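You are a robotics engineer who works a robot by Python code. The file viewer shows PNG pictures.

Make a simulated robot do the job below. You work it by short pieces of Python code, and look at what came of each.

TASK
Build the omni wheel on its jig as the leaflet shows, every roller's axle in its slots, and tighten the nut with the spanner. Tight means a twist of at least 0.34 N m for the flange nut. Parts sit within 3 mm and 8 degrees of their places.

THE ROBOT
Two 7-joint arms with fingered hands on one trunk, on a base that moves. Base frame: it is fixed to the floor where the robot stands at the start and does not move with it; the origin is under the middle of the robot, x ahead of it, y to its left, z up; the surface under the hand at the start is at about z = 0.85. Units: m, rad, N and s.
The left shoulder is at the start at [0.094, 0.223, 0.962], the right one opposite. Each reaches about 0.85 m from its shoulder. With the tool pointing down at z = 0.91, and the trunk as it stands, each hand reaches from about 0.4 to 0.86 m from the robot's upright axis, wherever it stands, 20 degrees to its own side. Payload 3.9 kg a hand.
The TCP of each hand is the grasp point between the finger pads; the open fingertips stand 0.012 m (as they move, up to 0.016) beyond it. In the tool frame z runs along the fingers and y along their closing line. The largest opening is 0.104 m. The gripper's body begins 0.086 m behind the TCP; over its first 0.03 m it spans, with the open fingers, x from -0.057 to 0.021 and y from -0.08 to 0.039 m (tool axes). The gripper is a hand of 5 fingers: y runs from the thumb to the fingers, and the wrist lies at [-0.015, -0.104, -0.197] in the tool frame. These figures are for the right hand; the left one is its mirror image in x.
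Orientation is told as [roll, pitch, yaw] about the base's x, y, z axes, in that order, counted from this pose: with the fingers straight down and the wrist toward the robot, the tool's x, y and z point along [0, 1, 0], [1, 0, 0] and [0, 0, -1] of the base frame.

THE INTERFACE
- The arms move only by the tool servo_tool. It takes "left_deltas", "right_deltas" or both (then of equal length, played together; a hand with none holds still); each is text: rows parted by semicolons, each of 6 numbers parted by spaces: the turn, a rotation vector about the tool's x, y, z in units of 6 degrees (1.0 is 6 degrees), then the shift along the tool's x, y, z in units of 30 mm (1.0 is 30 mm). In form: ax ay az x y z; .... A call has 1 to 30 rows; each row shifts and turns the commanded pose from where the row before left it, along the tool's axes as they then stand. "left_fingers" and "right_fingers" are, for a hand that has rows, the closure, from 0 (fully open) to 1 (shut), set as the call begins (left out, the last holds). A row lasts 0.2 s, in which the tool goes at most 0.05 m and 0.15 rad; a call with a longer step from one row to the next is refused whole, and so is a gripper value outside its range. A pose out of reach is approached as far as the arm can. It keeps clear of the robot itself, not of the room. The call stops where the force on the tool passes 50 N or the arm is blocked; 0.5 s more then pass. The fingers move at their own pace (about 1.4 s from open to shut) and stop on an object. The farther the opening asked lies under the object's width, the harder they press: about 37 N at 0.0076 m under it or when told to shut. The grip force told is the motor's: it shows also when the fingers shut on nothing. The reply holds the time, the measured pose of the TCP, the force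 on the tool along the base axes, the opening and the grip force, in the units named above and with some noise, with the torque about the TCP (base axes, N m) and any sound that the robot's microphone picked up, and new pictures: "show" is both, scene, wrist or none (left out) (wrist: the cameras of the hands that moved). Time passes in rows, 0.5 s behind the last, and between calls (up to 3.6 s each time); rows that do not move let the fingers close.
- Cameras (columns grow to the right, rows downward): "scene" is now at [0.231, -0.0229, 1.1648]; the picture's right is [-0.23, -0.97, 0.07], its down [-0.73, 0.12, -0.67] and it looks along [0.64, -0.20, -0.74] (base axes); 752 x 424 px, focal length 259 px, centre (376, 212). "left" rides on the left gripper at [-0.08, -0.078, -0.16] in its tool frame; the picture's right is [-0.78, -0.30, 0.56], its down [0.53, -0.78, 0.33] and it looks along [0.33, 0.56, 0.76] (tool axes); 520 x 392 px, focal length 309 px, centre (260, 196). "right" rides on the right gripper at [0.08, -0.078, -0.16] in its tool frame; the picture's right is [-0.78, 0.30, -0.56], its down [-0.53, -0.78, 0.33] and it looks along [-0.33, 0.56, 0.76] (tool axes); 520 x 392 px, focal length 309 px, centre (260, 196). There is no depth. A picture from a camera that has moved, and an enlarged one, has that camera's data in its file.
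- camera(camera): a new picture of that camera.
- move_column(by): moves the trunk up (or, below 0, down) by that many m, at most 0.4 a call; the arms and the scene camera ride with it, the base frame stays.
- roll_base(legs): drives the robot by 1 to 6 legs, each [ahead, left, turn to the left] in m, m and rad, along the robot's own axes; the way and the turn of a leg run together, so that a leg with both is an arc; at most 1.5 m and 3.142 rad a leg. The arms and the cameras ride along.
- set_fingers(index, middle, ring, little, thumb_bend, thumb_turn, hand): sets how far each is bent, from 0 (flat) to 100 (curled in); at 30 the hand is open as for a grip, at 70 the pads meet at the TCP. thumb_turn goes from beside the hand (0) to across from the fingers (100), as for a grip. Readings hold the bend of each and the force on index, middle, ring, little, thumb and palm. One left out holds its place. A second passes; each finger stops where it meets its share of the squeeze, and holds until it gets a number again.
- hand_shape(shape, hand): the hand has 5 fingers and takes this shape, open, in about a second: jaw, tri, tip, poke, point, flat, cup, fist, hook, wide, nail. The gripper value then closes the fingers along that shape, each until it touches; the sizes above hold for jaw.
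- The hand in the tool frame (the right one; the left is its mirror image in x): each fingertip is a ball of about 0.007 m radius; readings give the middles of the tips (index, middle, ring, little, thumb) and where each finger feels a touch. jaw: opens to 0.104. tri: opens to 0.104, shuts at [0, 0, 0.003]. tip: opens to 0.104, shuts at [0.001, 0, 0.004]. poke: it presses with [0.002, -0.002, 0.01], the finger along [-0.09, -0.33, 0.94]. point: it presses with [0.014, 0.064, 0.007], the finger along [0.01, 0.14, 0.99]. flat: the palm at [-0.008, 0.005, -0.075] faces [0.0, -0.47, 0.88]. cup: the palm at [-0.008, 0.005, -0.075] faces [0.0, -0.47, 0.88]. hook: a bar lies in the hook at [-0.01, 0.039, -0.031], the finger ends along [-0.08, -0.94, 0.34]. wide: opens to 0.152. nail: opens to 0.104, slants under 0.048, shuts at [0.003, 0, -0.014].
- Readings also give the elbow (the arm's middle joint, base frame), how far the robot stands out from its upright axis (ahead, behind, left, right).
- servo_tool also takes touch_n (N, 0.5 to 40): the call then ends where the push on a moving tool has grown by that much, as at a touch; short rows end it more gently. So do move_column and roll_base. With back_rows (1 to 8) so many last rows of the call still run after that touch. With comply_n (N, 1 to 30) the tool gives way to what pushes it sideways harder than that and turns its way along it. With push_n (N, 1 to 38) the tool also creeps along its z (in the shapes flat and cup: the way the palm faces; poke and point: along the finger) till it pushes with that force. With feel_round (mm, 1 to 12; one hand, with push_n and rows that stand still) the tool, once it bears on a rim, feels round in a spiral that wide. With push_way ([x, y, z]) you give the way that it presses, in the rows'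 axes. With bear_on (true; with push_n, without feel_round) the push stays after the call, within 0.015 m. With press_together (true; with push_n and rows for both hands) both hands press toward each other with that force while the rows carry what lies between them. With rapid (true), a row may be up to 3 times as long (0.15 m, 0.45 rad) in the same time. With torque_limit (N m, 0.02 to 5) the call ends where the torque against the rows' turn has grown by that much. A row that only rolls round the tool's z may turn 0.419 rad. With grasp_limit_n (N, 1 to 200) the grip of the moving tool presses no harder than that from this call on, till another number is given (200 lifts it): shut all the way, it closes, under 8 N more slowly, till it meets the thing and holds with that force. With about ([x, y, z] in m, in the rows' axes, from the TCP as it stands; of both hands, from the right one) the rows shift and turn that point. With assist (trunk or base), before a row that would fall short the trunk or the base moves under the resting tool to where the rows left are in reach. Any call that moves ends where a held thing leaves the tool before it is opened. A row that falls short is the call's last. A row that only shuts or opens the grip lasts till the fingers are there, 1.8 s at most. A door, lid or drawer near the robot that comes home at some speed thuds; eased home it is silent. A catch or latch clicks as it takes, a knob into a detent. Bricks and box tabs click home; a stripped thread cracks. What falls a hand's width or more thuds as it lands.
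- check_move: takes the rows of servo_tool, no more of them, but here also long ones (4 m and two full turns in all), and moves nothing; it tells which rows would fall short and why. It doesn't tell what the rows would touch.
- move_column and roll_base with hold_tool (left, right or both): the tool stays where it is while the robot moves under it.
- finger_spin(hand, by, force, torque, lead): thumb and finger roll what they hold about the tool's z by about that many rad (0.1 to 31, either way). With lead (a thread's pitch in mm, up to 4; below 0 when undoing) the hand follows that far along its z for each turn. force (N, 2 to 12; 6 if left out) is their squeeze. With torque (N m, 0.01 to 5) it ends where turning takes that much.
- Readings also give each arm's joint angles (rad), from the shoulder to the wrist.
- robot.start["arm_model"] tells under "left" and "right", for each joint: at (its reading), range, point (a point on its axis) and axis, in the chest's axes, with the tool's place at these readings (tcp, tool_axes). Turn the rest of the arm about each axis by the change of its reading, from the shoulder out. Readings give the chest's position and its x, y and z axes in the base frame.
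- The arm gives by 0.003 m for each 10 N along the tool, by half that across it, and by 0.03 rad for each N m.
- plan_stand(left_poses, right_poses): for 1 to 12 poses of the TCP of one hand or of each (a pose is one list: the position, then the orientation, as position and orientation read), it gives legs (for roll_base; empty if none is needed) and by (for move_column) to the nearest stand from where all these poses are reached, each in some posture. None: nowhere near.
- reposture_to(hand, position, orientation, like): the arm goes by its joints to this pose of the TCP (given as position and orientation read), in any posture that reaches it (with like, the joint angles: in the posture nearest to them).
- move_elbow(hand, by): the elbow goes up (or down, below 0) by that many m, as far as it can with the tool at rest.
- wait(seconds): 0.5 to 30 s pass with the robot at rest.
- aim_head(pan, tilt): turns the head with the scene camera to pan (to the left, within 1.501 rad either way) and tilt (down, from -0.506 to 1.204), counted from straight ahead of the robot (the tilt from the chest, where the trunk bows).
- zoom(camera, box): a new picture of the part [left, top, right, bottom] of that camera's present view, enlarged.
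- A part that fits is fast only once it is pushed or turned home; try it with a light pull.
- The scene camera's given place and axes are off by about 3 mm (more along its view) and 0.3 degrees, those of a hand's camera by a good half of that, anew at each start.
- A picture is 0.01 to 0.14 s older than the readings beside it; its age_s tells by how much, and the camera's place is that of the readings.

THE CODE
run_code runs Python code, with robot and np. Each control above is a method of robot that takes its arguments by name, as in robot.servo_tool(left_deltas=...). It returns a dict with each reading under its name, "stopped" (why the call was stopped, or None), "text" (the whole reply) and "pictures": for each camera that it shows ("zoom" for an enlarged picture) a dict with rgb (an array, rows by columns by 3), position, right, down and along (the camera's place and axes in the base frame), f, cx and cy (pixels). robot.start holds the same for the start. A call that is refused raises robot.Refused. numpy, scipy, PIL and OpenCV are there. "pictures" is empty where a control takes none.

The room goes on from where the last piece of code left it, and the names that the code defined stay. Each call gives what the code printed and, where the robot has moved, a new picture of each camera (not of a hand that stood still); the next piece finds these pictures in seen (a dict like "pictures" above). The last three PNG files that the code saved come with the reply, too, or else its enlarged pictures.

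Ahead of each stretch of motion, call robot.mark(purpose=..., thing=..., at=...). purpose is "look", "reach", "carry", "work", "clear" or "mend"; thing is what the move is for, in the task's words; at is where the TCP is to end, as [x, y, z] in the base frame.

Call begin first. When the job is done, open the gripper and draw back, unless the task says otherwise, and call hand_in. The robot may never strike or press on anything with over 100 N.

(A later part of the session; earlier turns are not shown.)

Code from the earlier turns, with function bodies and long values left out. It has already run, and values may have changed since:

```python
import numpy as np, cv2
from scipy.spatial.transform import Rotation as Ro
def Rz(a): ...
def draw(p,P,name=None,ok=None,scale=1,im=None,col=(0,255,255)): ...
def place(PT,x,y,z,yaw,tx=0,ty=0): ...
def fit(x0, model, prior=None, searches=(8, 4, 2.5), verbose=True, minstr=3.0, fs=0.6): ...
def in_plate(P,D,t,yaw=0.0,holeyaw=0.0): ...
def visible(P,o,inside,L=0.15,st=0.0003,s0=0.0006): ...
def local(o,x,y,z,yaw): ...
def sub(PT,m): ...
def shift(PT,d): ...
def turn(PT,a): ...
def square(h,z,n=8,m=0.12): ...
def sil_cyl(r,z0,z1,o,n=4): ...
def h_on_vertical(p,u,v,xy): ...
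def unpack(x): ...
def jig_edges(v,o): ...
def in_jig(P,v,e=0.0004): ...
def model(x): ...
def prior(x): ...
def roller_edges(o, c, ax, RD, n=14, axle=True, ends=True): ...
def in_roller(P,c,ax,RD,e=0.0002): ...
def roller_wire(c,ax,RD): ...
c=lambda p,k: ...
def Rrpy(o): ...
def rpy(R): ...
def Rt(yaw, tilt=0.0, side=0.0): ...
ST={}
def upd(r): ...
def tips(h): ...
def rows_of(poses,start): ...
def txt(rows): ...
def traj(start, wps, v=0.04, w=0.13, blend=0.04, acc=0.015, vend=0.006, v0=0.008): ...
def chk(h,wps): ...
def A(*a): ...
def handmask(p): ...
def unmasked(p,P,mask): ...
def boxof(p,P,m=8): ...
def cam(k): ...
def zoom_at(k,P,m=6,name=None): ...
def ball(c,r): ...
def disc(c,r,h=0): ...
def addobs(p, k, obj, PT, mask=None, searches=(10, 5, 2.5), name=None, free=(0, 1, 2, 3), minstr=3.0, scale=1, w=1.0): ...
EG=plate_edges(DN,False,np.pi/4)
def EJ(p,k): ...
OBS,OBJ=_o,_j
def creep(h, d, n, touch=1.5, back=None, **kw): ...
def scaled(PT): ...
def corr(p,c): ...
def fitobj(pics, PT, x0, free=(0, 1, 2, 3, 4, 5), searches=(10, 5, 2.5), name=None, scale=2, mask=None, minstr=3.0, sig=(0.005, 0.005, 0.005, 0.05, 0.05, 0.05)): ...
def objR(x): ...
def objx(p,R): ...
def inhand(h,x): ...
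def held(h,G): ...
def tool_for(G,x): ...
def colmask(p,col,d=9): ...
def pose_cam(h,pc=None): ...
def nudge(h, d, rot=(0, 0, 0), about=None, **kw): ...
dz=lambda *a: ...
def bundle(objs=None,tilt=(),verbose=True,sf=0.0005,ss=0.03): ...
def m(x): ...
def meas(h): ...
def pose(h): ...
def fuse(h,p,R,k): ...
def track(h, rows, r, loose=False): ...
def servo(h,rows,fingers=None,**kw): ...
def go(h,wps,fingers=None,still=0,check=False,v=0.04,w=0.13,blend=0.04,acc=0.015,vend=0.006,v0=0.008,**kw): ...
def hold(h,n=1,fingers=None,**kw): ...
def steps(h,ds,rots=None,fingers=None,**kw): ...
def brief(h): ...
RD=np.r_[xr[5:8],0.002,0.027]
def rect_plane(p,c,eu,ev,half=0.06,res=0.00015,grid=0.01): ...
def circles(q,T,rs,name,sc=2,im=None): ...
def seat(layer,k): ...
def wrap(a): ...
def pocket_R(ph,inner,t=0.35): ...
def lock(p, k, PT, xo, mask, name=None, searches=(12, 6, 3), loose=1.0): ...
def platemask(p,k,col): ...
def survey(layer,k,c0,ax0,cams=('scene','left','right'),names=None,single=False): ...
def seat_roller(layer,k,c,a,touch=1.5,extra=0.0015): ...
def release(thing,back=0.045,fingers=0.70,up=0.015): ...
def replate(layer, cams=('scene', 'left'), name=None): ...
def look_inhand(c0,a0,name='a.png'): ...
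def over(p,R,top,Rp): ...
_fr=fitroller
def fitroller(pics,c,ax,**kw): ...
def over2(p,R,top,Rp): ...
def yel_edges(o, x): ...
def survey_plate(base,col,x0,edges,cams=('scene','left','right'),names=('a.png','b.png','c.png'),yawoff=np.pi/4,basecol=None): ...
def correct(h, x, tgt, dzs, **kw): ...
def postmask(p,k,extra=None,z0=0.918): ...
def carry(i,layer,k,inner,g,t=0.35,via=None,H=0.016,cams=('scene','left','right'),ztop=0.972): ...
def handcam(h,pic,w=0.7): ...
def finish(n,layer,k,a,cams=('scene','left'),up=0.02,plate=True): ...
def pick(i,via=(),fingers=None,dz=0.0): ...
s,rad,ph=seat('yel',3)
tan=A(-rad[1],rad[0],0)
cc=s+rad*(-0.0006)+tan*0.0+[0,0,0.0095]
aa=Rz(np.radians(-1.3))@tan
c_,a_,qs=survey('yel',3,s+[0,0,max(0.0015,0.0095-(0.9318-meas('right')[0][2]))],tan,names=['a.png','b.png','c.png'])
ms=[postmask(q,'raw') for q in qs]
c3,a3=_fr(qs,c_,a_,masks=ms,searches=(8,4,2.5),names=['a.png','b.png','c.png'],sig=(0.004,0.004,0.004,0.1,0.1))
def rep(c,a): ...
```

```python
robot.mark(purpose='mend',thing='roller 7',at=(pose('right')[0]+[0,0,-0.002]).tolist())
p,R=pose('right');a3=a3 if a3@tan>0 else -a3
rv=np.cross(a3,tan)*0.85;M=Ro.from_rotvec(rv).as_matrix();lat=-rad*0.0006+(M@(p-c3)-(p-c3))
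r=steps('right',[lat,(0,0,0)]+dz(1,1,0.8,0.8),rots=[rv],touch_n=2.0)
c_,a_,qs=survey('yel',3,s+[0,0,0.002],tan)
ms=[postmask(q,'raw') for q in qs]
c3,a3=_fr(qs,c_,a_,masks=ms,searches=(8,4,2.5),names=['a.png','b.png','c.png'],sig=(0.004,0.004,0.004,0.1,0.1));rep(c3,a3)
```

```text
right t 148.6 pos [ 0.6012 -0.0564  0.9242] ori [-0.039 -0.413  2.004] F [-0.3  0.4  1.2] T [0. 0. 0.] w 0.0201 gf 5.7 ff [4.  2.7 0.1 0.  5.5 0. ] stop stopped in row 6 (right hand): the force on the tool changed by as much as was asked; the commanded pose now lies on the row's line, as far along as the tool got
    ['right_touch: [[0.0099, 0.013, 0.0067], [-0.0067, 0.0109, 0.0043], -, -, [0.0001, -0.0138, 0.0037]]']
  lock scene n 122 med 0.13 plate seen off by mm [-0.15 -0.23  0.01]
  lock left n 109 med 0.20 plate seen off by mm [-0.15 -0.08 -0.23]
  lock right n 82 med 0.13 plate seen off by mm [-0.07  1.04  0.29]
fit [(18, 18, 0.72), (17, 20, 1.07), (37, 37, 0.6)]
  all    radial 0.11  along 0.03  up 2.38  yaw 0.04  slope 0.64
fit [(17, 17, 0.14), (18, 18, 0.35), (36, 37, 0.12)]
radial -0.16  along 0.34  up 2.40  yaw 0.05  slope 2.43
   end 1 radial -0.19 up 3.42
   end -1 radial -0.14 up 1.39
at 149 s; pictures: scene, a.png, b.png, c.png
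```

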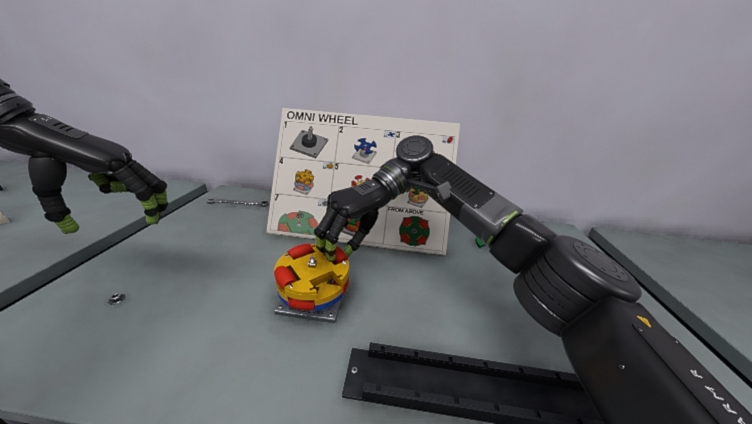

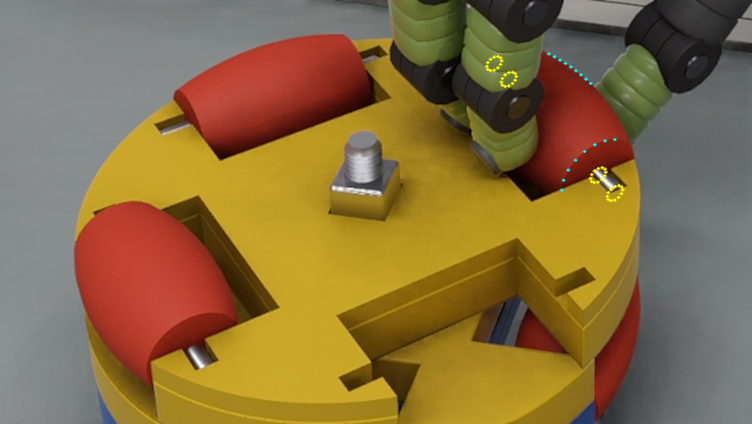

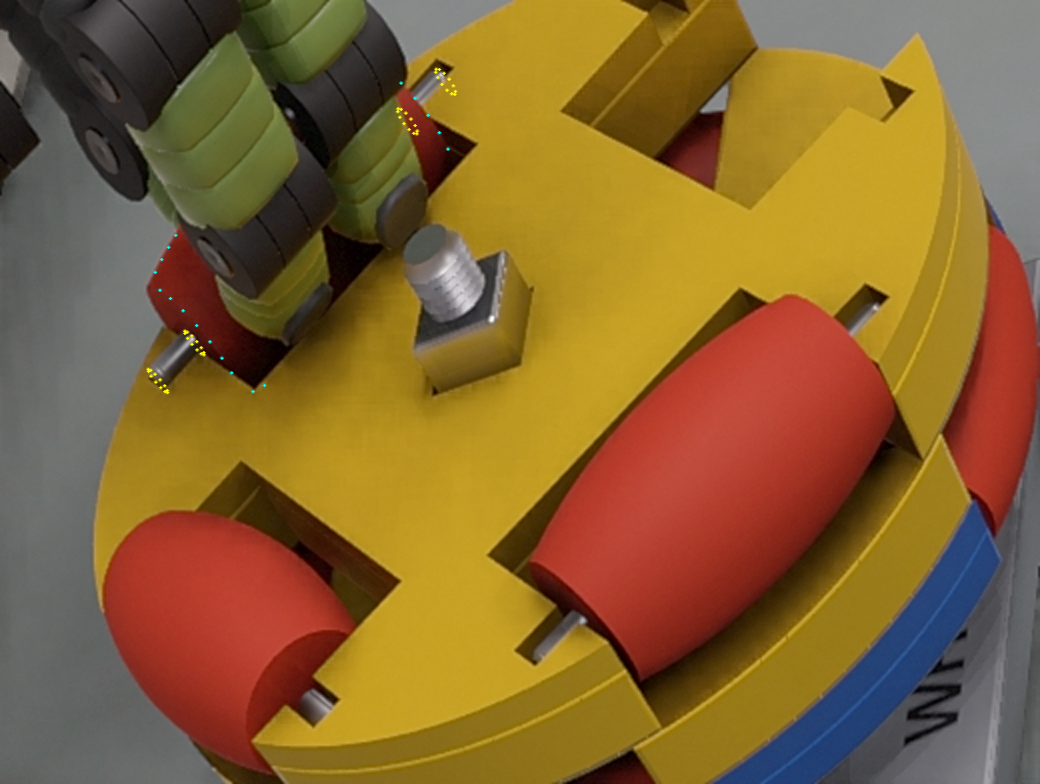

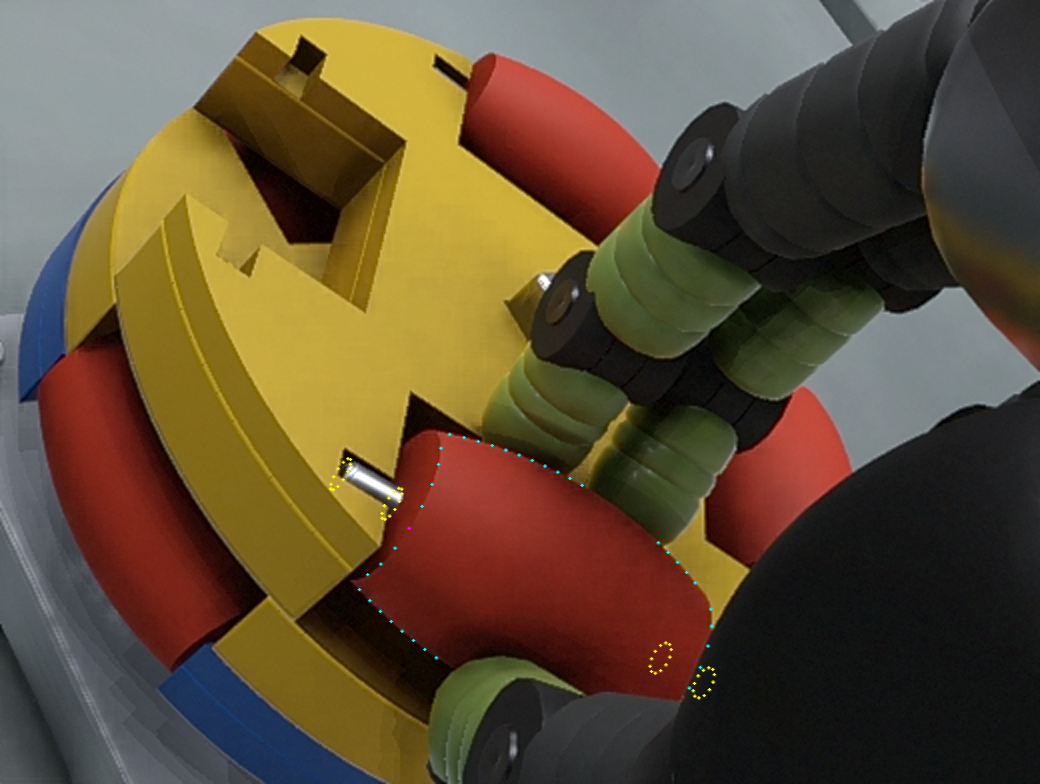

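```python
finish(7,'yel',3,tan,cams=('scene','left'))
g=pick(7,via=[(A(0.48,-0.22,0.985),Rt(1.6,0.1))],dz=0.0015)
```

```text
right t 152.0 pos [ 0.6058 -0.0747  0.9841] ori [-0.039 -0.412  2.004] F [ 0.3  0.  -0.2] T [ 0.02  0.04 -0.01] w 0.0314 gf 0.0 ff [0.  0.1 0.1 0.1 0.1 0. ] stop None
fit [(132, 132, 0.14)]
  plate moved mm [-0.14 -0.05] deg -0.05
  lock scene n 133 med 0.13 plate seen off by mm [ 0.   -0.07  0.  ]
  lock left n 102 med 0.20 plate seen off by mm [ 0.08  0.01 -0.46]
fit [(49, 52, 0.17), (35, 35, 0.23)]
  all    radial -0.52  along 0.58  up 0.05  yaw 0.09  slope 0.06
right t 156.4 pos [ 0.309  -0.3949  0.8775] ori [-0.003  0.15   1.211] F [-0.5 -0.4  0.2] T [ 0.   -0.03  0.  ] w 0.0314 gf 0.0 ff [0.1 0.  0.1 0.1 0.1 0.1] stop None
    rows 17 read off mm [-2.5  0.6 -0.8] deg [-0.06 -0.16 -0.26]
fit [(57, 59, 0.09)]
  in tool (hand cam) [-2.66  0.74  6.91] [-1.      0.0051  0.0008]
  trim [ 2.6436 -0.3489 -1.0079]
right t 157.3 pos [ 0.3115 -0.3948  0.878 ] ori [-0.003  0.15   1.211] F [0.2 0.2 0.4] T [0.   0.   0.01] w 0.0209 gf 6.1 ff [1.4 0.9 0.  0.  2.1 0. ] stop None
    ['right_touch: [[0.0087, 0.0116, 0.0049], [-0.0063, 0.011, 0.0048], -, -, [0.0003, -0.0129, 0.0051]]']
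fit [(35, 36, 0.12)]
  in tool (hand cam) [-0.06 -0.62  6.25] [-1.      0.0075  0.0006]
at 157 s; pictures: scene, right, b.png, c.png, a.png
```

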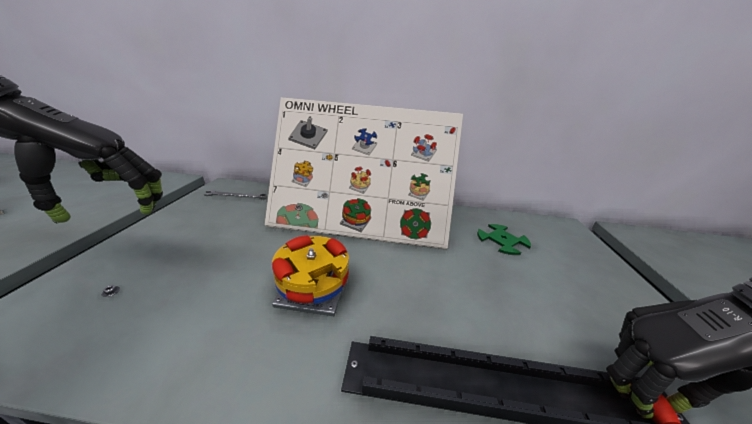

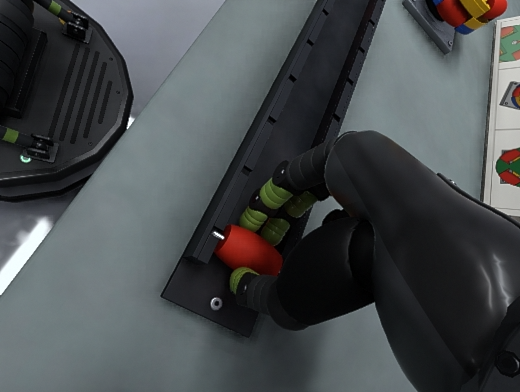

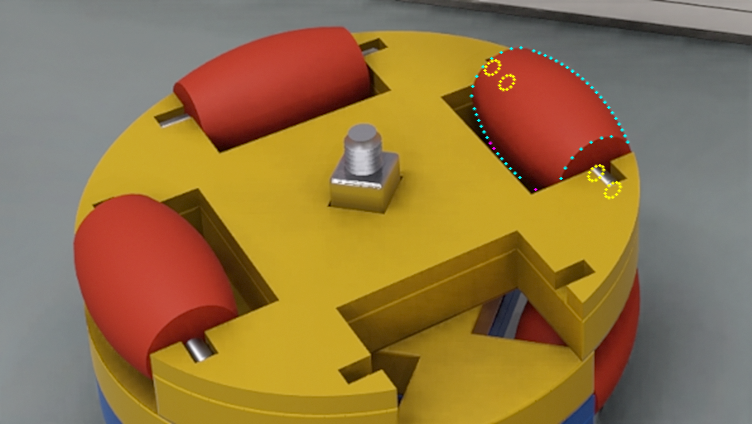

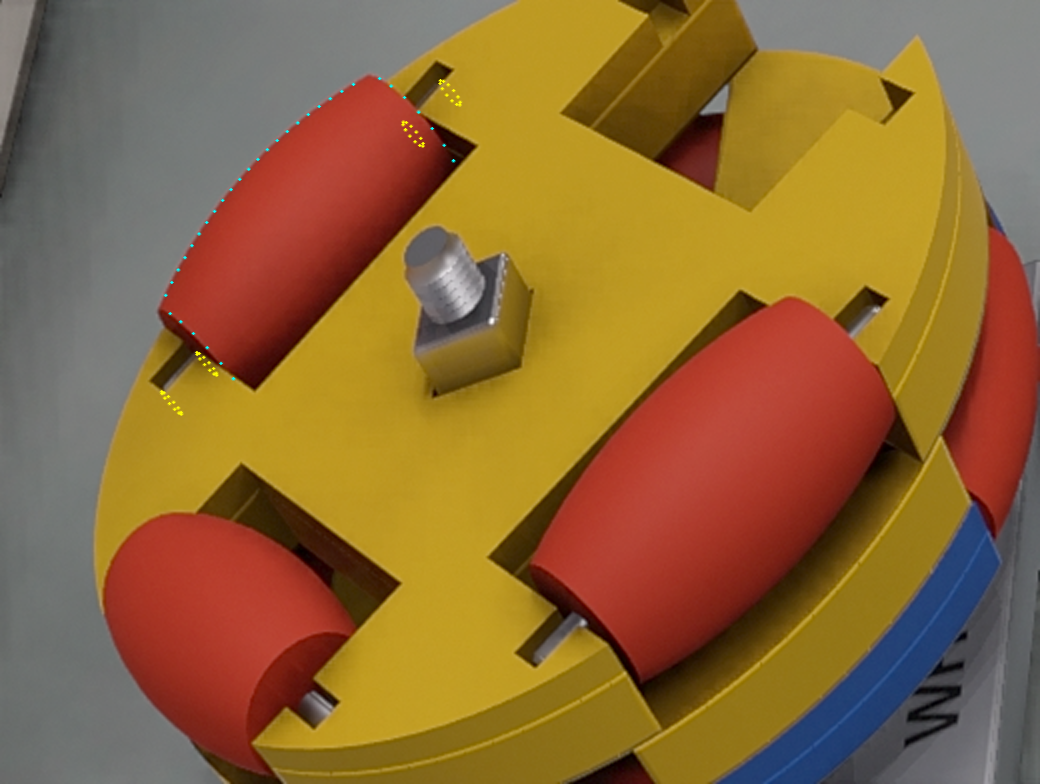

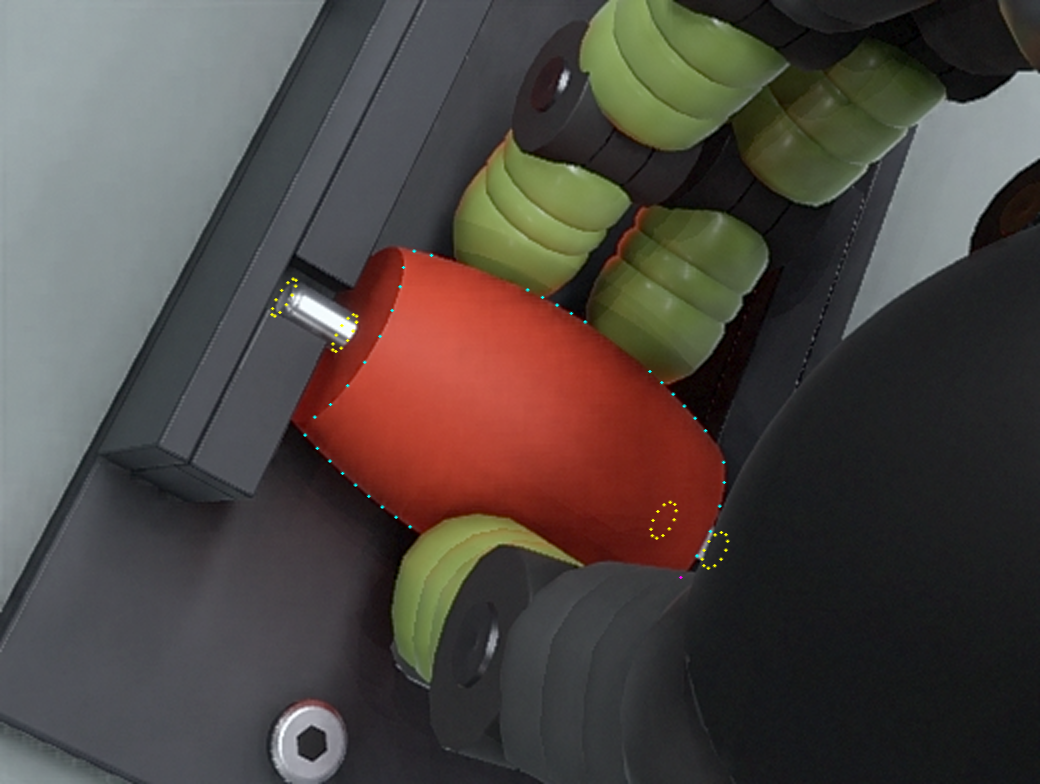

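```python
c_,a_=carry(7,'yel',2,'fingers',g,t=0.37,via=over2,ztop=0.968,cams=('left','right'))
```

```text
right t 161.6 pos [ 0.5359 -0.0359  0.9371] ori [ 0.006 -0.364  0.409] F [ 0.1  0.5 -0.8] T [0.02 0.02 0.01] w 0.019 gf 6.0 ff [3.  2.1 0.  0.  5.  0. ] stop None
    ['right_touch: [[0.008, 0.0119, 0.0046], [-0.0076, 0.0115, 0.0052], -, -, [0.001, -0.0115, 0.0035]]']
    rows 17 read off mm [-0.3 -1.  -1.7] deg [-0.18  0.29 -0.2 ]
  lock left n 100 med 0.15 plate seen off by mm [-0.05  0.51  0.14]
  lock right n 59 med 0.15 plate seen off by mm [-0.8  -0.49  0.68]
fit [(15, 16, 0.26)]
  left   radial -1.35  along 0.49  up 14.78  yaw -1.29  slope 0.04
fit [(31, 32, 0.29)]
  right  radial -1.24  along 0.98  up 13.64  yaw -2.96  slope -0.25
fit [(16, 16, 0.35), (31, 32, 0.31)]
  all    radial -0.86  along 0.72  up 14.06  yaw -2.61  slope -0.35
  in tool [-0.61  0.08  8.31] [-0.9996 -0.026  -0.0104]
at 162 s; pictures: scene, right, a.png, b.png
```

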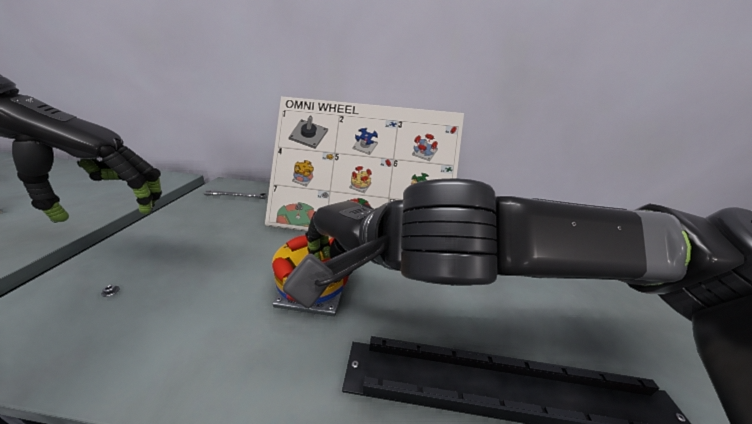

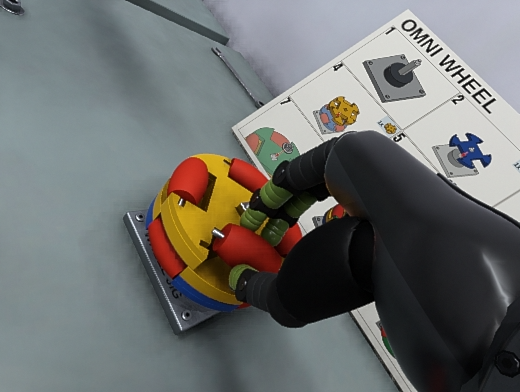

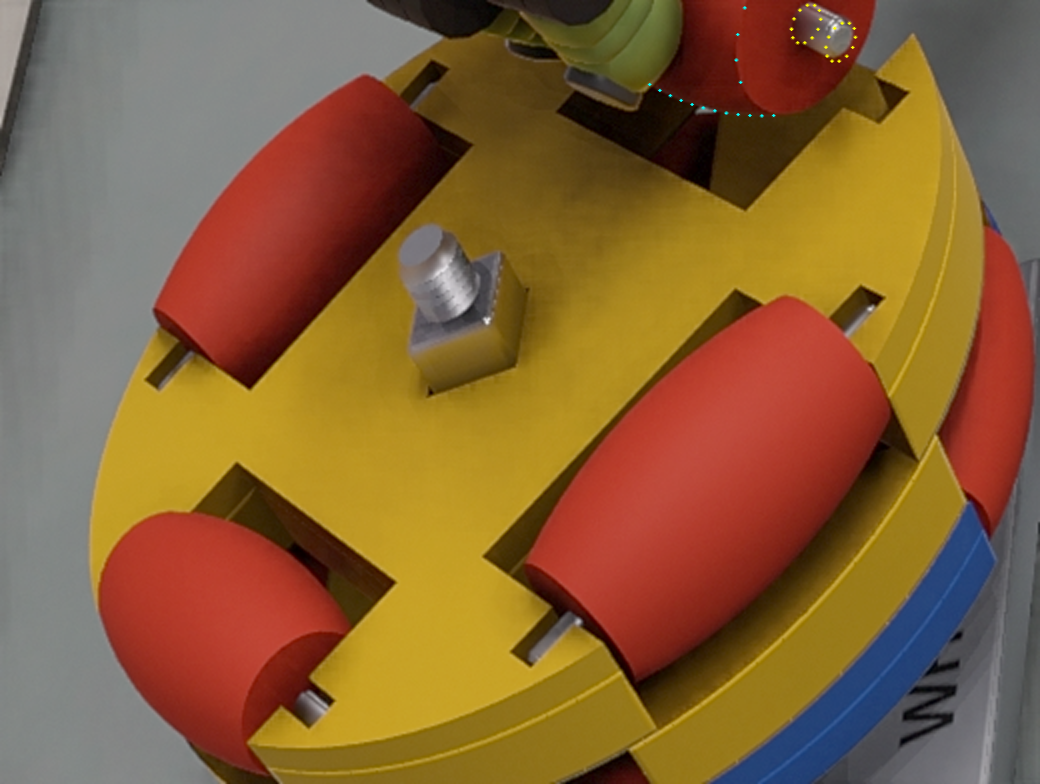

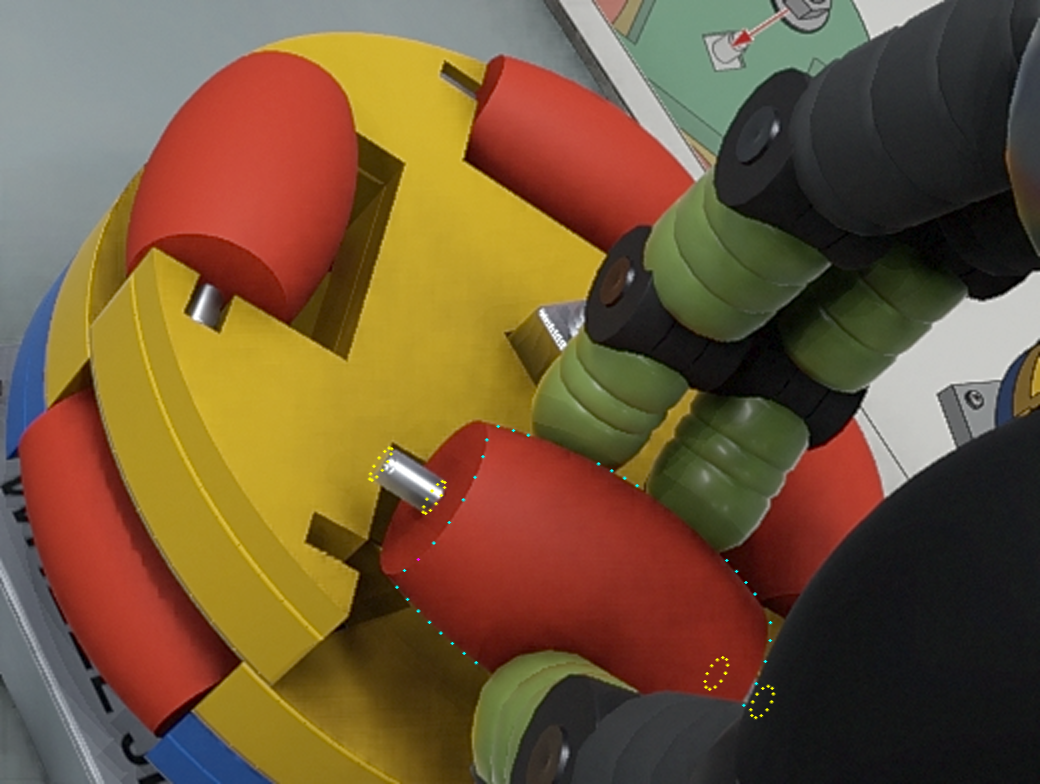

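```python
RD[3]=0.0017
s,rad,ph=seat('yel',2);tan=A(-rad[1],rad[0],0)
c_,a_,qs=survey('yel',2,c_,a_,cams=('left','right'))
ms=[postmask(q,'raw') for q in qs]
c3,a3=_fr(qs,c_,a_,masks=ms,searches=(8,4,2.5),names=['a.png','b.png'],sig=(0.004,0.004,0.004,0.1,0.1));rep(c3,a3)
```

```text
lock left n 98 med 0.15 plate seen off by mm [-0.04  0.56  0.18]
  lock right n 59 med 0.16 plate seen off by mm [-0.81 -0.49  0.69]
fit [(16, 16, 0.23), (31, 32, 0.24)]
  all    radial -0.84  along 0.69  up 14.01  yaw -2.72  slope -0.59
fit [(16, 16, 0.23), (30, 31, 0.21)]
radial -0.87  along 0.61  up 13.98  yaw -2.47  slope -1.01
   end 1 radial 0.16 up 13.56
   end -1 radial -1.91 up 14.41
at 162 s; pictures: a.png, b.png
```

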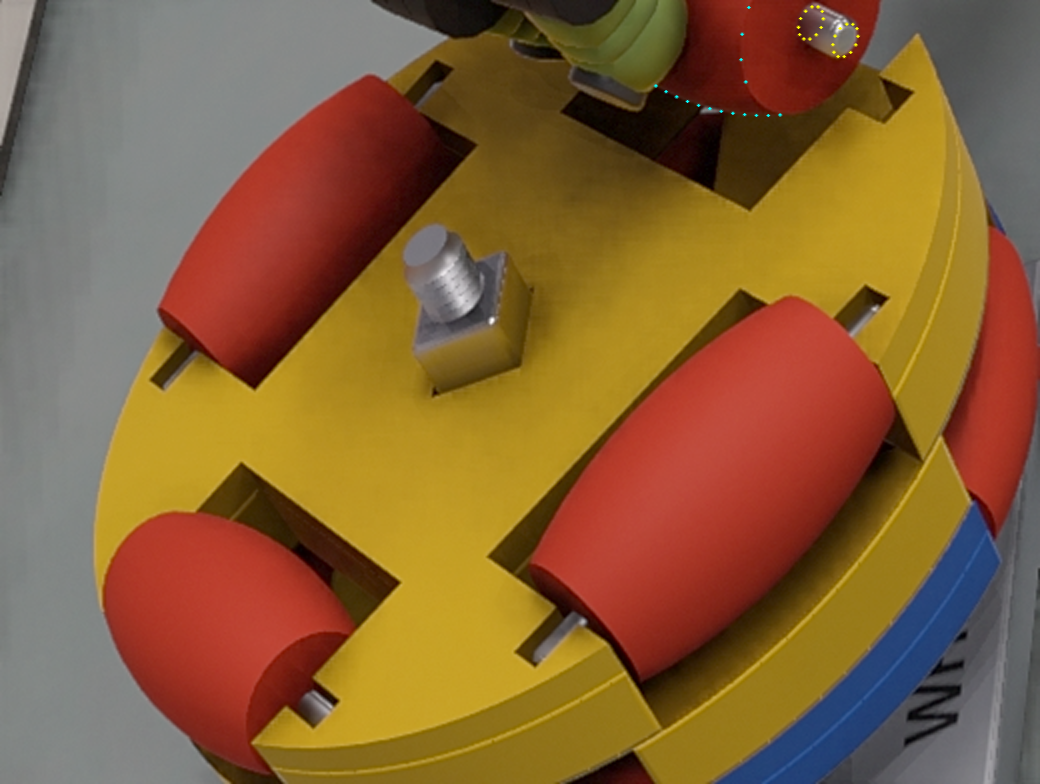

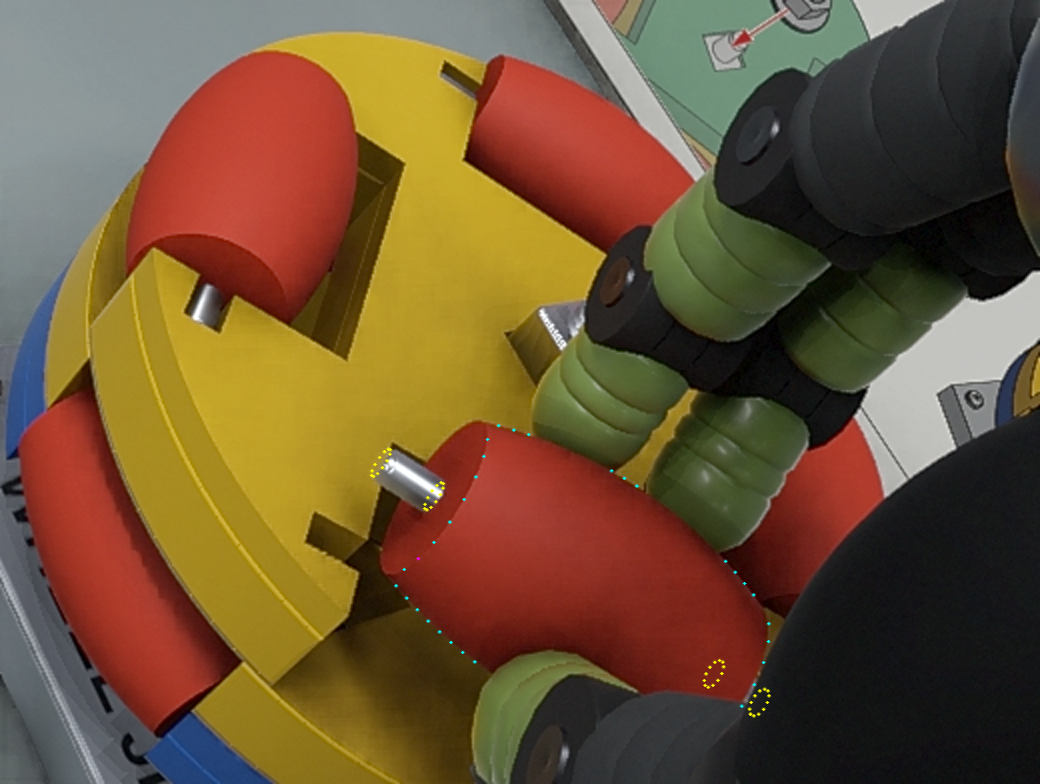

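```python
p,R=pose('right');a3=a3 if a3@tan>0 else -a3
rv=np.cross(a3,tan);M=Ro.from_rotvec(rv).as_matrix();d=s-c3-R[:,0]*0.0002;lat=A(d[0],d[1],-0.0003)+(M@(p-c3)-(p-c3))
z0=p[2]
r=steps('right',[lat]+dz(0.7,1.5,2.5,3,2,1.5,1,1,1,1),rots=[rv],touch_n=2.0);print('drop',(z0-meas('right')[0][2])*1000)
c_,a_,qs=survey('yel',2,s+[0,0,max(0.001,0.014-(z0-meas('right')[0][2]))],tan,cams=('left','right'))
ms=[postmask(q,'raw') for q in qs]
c3,a3=_fr(qs,c_,a_,masks=ms,searches=(8,4,2.5),names=['a.png','b.png'],sig=(0.004,0.004,0.004,0.1,0.1));rep(c3,a3)
```

```text
right t 164.5 pos [ 0.5355 -0.0359  0.9248] ori [-0.008 -0.368  0.455] F [-0.8 -0.9  1.1] T [ 0.03 -0.02 -0.01] w 0.0197 gf 6.5 ff [3.3 2.6 0.  0.1 4.3 0. ] stop stopped in row 11 (right hand): the force on the tool changed by as much as was asked; the commanded pose now lies on the row's line, as far along as the tool got
    ['right_touch: [[0.0089, 0.0138, 0.0076], [-0.0072, 0.0109, 0.005], -, -, [0.0004, -0.0133, 0.0039]]']
drop 13.681493395816368
  lock left n 83 med 0.22 plate seen off by mm [-0.08  0.41  0.21]
  lock right n 61 med 0.15 plate seen off by mm [-0.56 -1.32  0.72]
fit [(10, 11, 0.34), (32, 32, 0.17)]
  all    radial 0.14  along 0.66  up 0.64  yaw 0.58  slope 0.01
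fit [(9, 10, 0.28), (32, 32, 0.17)]
radial 0.14  along 0.61  up 0.66  yaw 0.69  slope -0.05
   end 1 radial -0.15 up 0.64
   end -1 radial 0.43 up 0.68
at 165 s; pictures: scene, right, a.png, b.png
```

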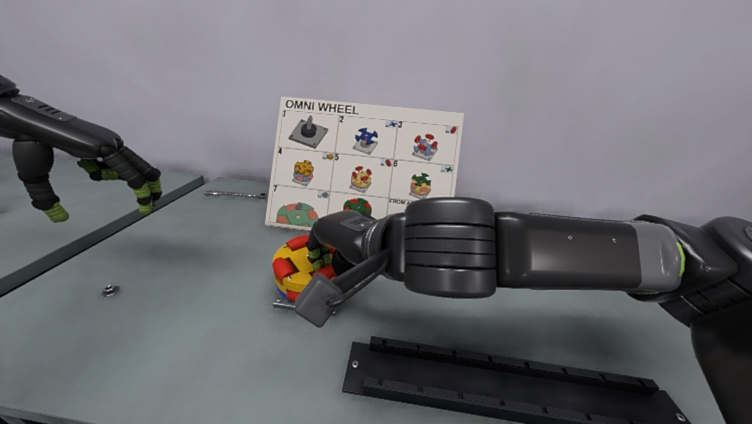

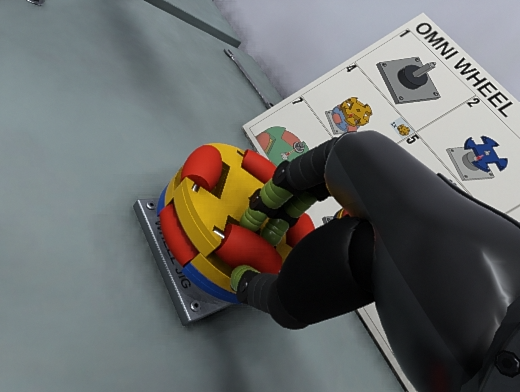

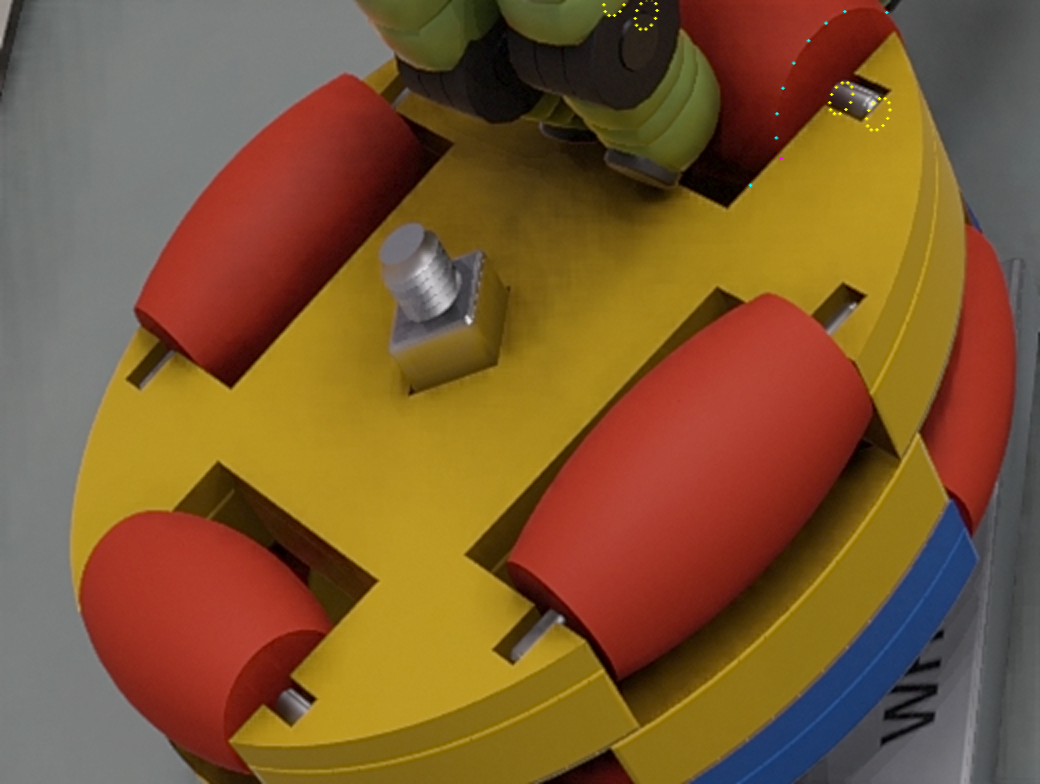

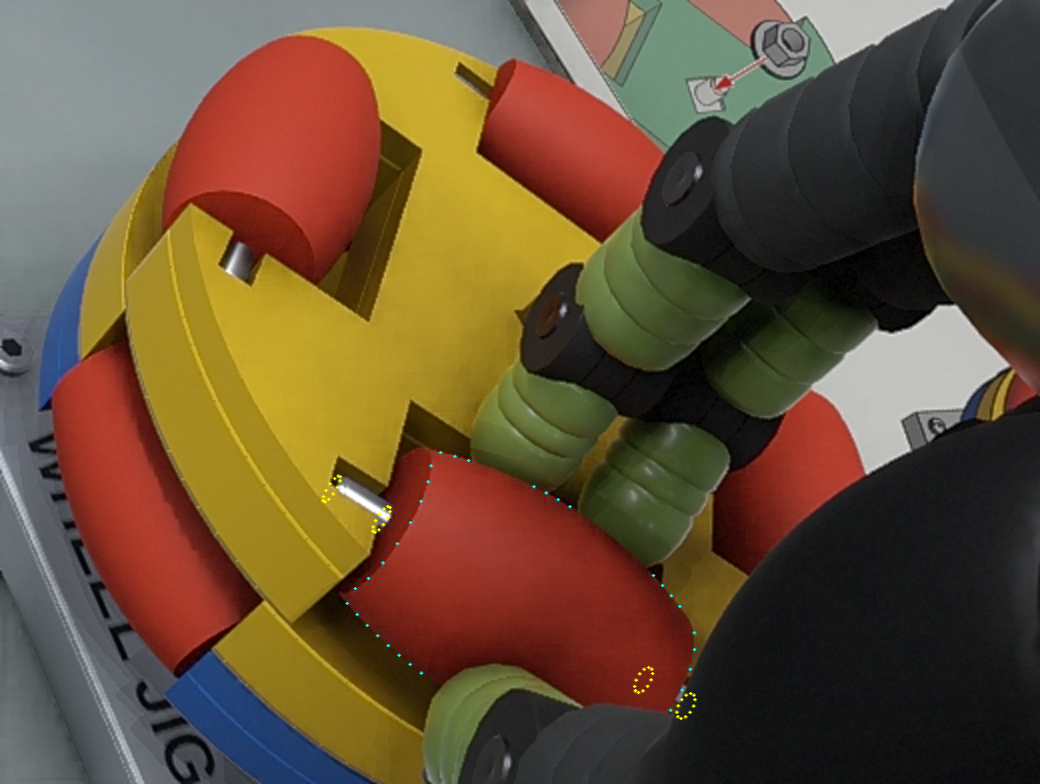

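```python
finish(8,'yel',2,tan,cams=('left','right'),plate=False)
Gn=OBJ['green0'];Rg=Rt(Gn[3]);e=A(Gn[0],Gn[1],0.869)+Rg[:,1]*0.001
robot.mark(purpose='reach',thing='green plate',at=(e+[0,0,-0.007]).tolist())
r=go('right',[(A(0.56,-0.40,0.975),Rg),(e+[0,0,0.06],Rg),(e,Rg)],fingers=0.30,vend=0.003,acc=0.011,blend=0.06,v0=0.012)
pr=zoom_at('right',disc(Gn[:3],0.062))
def handmask_g(p):
    im=cv2.GaussianBlur(p['rgb'],(0,0),1.5).astype(float);r_,g_,b_=im[...,0],im[...,1],im[...,2];mx=im.max(2);mn=im.min(2)
    m=(((g_>b_*1.35)&(r_>b_*1.1)&(g_>r_*1.08))|((mx<48)&(mx-mn<0.3*mx+3))).astype(np.uint8)
    m=cv2.morphologyEx(m,cv2.MORPH_OPEN,np.ones((9,9),np.uint8));return cv2.dilate(m,np.ones((11,11),np.uint8))>0
xg_=fitobj([(handcam('right',pr),'right')],scaled(EG),Gn,free=(0,1,2,3),name='a.png',mask=handmask_g(pr),searches=(14,6,3));print(xg_,inhand('right',xg_)[0])
```

```text
right t 167.2 pos [ 0.5206 -0.0415  0.9865] ori [-0.011 -0.367  0.455] F [0.6 0.3 0. ] T [-0.03  0.02 -0.01] w 0.0311 gf 0.0 ff [0.1 0.1 0.  0.  0.1 0. ] stop None
  lock left n 93 med 0.17 plate seen off by mm [-0.04  0.54  0.17]
  lock right n 82 med 0.14 plate seen off by mm [-0.23 -0.98  0.75]
fit [(17, 18, 0.14), (55, 55, 0.11)]
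  all    radial -0.07  along 0.40  up -0.03  yaw 0.72  slope 0.14
right t 171.7 pos [ 0.6673 -0.4624  0.8693] ori [-0.002 -0.004  0.385] F [-0.7  0.5  0.1] T [-0.01  0.01 -0.01] w 0.0732 gf 0.0 ff [0. 0. 0. 0. 0. 0.] stop None
    rows 18 read off mm [0.7 0.7 0.3] deg [-0.02 -0.26 -0.01]
fit [(106, 106, 0.06)]
[ 0.6646 -0.4633  0.857   0.3856  0.0001 -0.0001] [ 0.0004 -0.0023  0.0121]
at 172 s; pictures: scene, right, b.png, c.png, a.png
```

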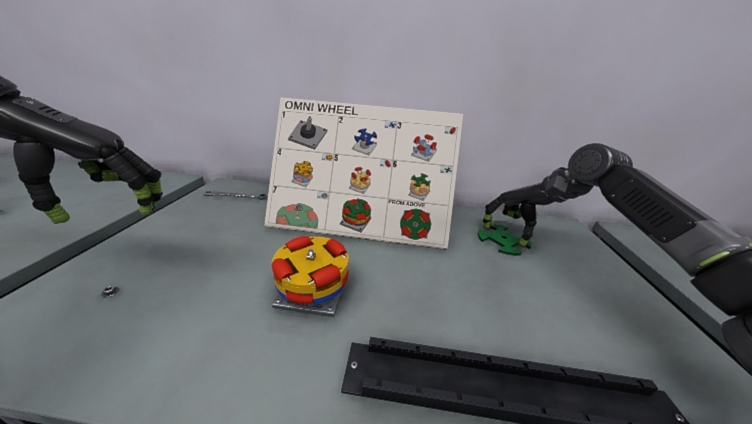

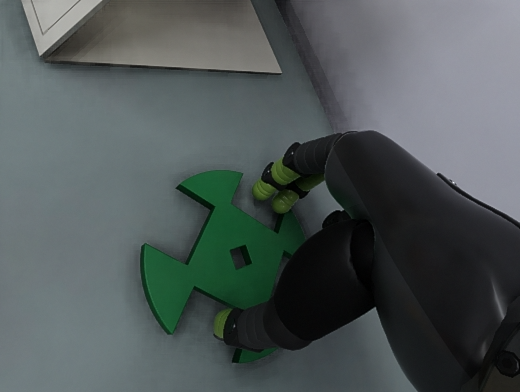

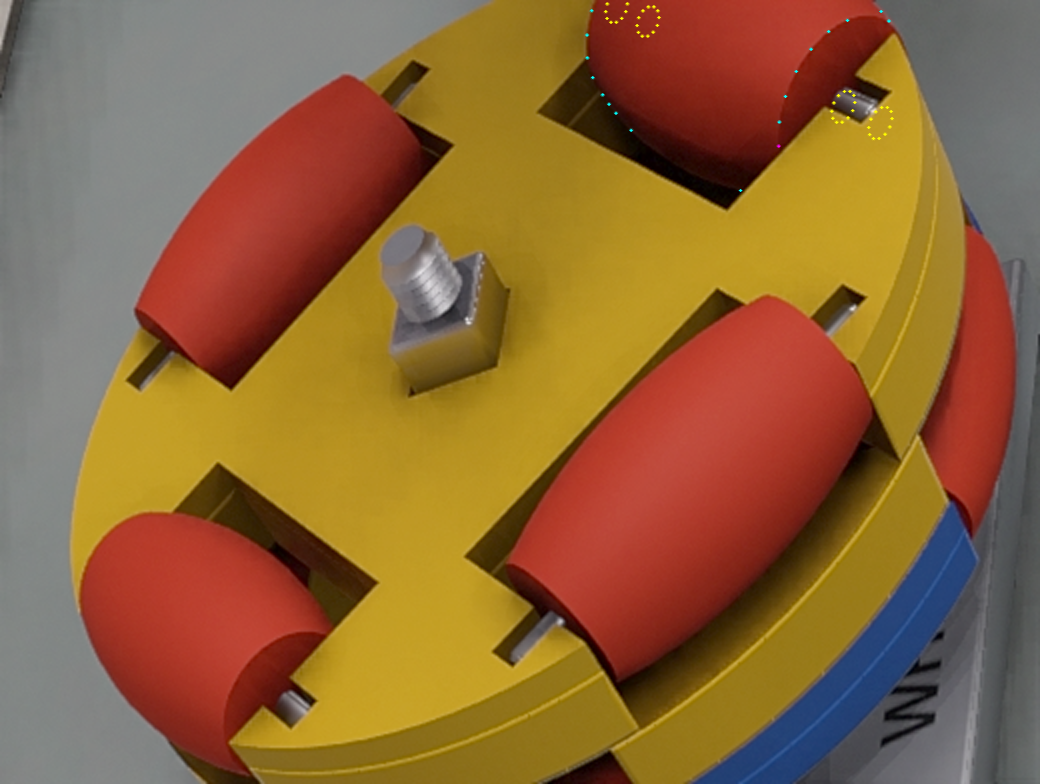

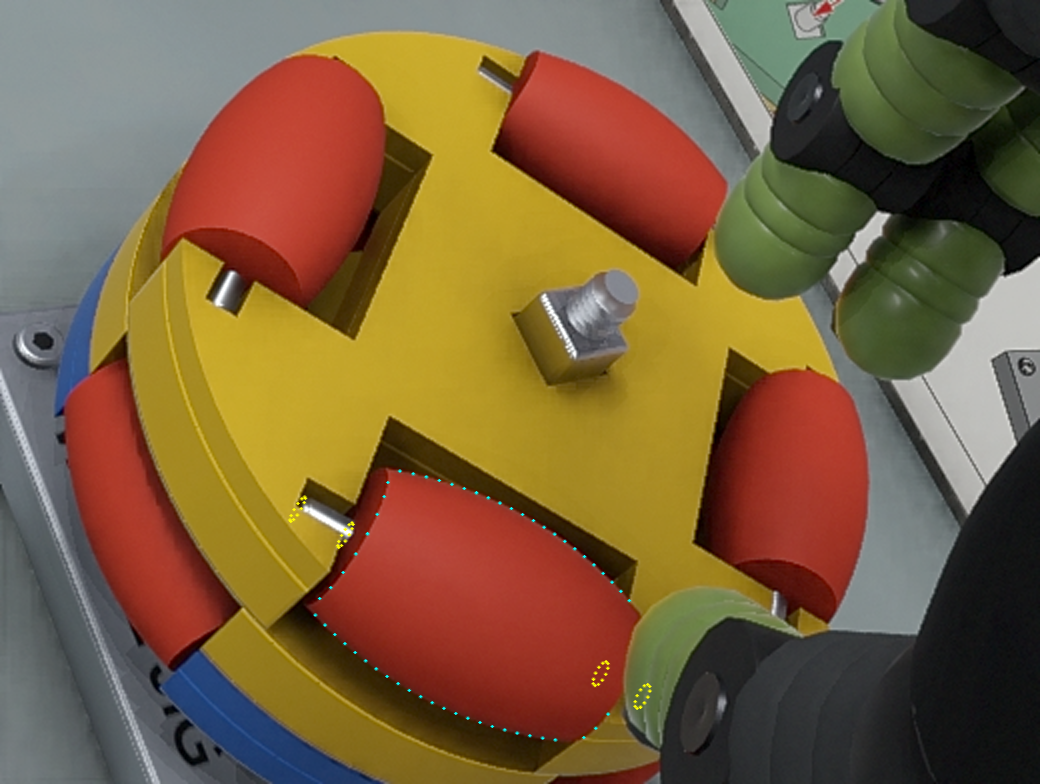

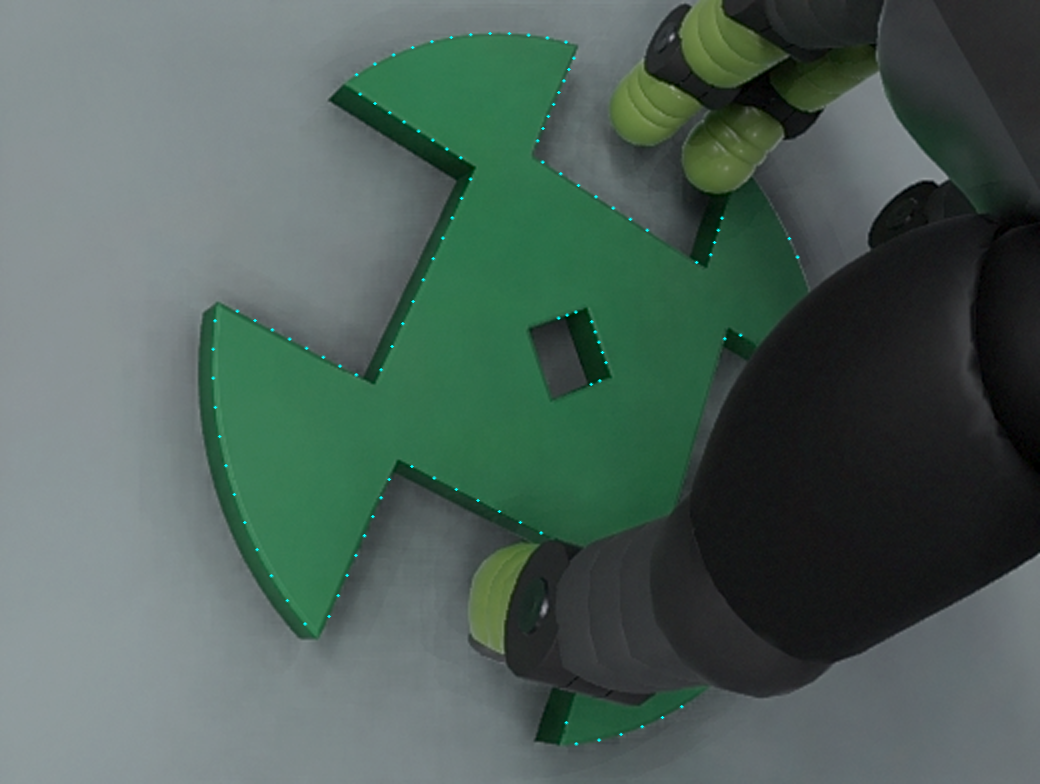

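```python
p,R=pose('right');rv=Ro.from_matrix(Rt(0.3855,0.014)@R.T).as_rotvec()
r=steps('right',[-R[:,1]*0.0012+A(0,0,-0.002)]+dz(2,1.5,1,1,1,1,1),rots=[rv],touch_n=2.5)
print(np.array(ST['right_fingertips']))
r=hold('right',4,fingers=1.0,grasp_limit_n=14)
print(np.array(ST['right_fingertips']))
pr=zoom_at('right',disc(Gn[:3],0.062))
xg_=fitobj([(handcam('right',pr),'right')],scaled(EG),xg_,name='a.png',mask=handmask_g(pr),searches=(14,6,3));print(xg_,inhand('right',xg_)[0])
```

```text
right t 174.0 pos [ 0.667  -0.4627  0.8628] ori [ 0.    -0.012  0.388] F [-0.1 -0.3  1.6] T [-0.05  0.08  0.01] w 0.073 gf 0.0 ff [0.  0.  0.  0.1 1.5 0. ] stop stopped in row 8 (right hand): the force on the tool changed by as much as was asked; the commanded pose now lies on the row's line, as far along as the tool got
    ['right_touch: [-, -, -, -, [0.0043, -0.0498, 0.011]]']
[[ 0.0089  0.0423  0.0039]
 [-0.0083  0.0432  0.0041]
 [-0.0256 -0.0067 -0.0563]
 [-0.0374 -0.0078 -0.0615]
 [ 0.0002 -0.0452  0.0031]]
right t 176.0 pos [ 0.6666 -0.4625  0.8613] ori [ 0.    -0.01   0.388] F [0.  0.1 2.9] T [-0.06  0.08 -0.01] w 0.0513 gf 14.1 ff [ 6.8  6.7  0.   0.1 15.5  0. ] stop None
    ['right_touch: [[0.0089, 0.026, 0.0037], [-0.0095, 0.0261, 0.004], -, -, [0.0007, -0.0334, 0.0049]]']
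[[ 0.0087  0.0293  0.0029]
 [-0.0091  0.0314  0.0039]
 [-0.0239 -0.0082 -0.0623]
 [-0.0365 -0.0066 -0.069 ]
 [ 0.0006 -0.0368  0.0025]]
fit [(89, 89, 0.11)]
[ 0.6643 -0.4633  0.8578  0.3853  0.0038  0.0011] [ 0.0002 -0.0026  0.0042]
at 176 s; pictures: scene, right, a.png
```

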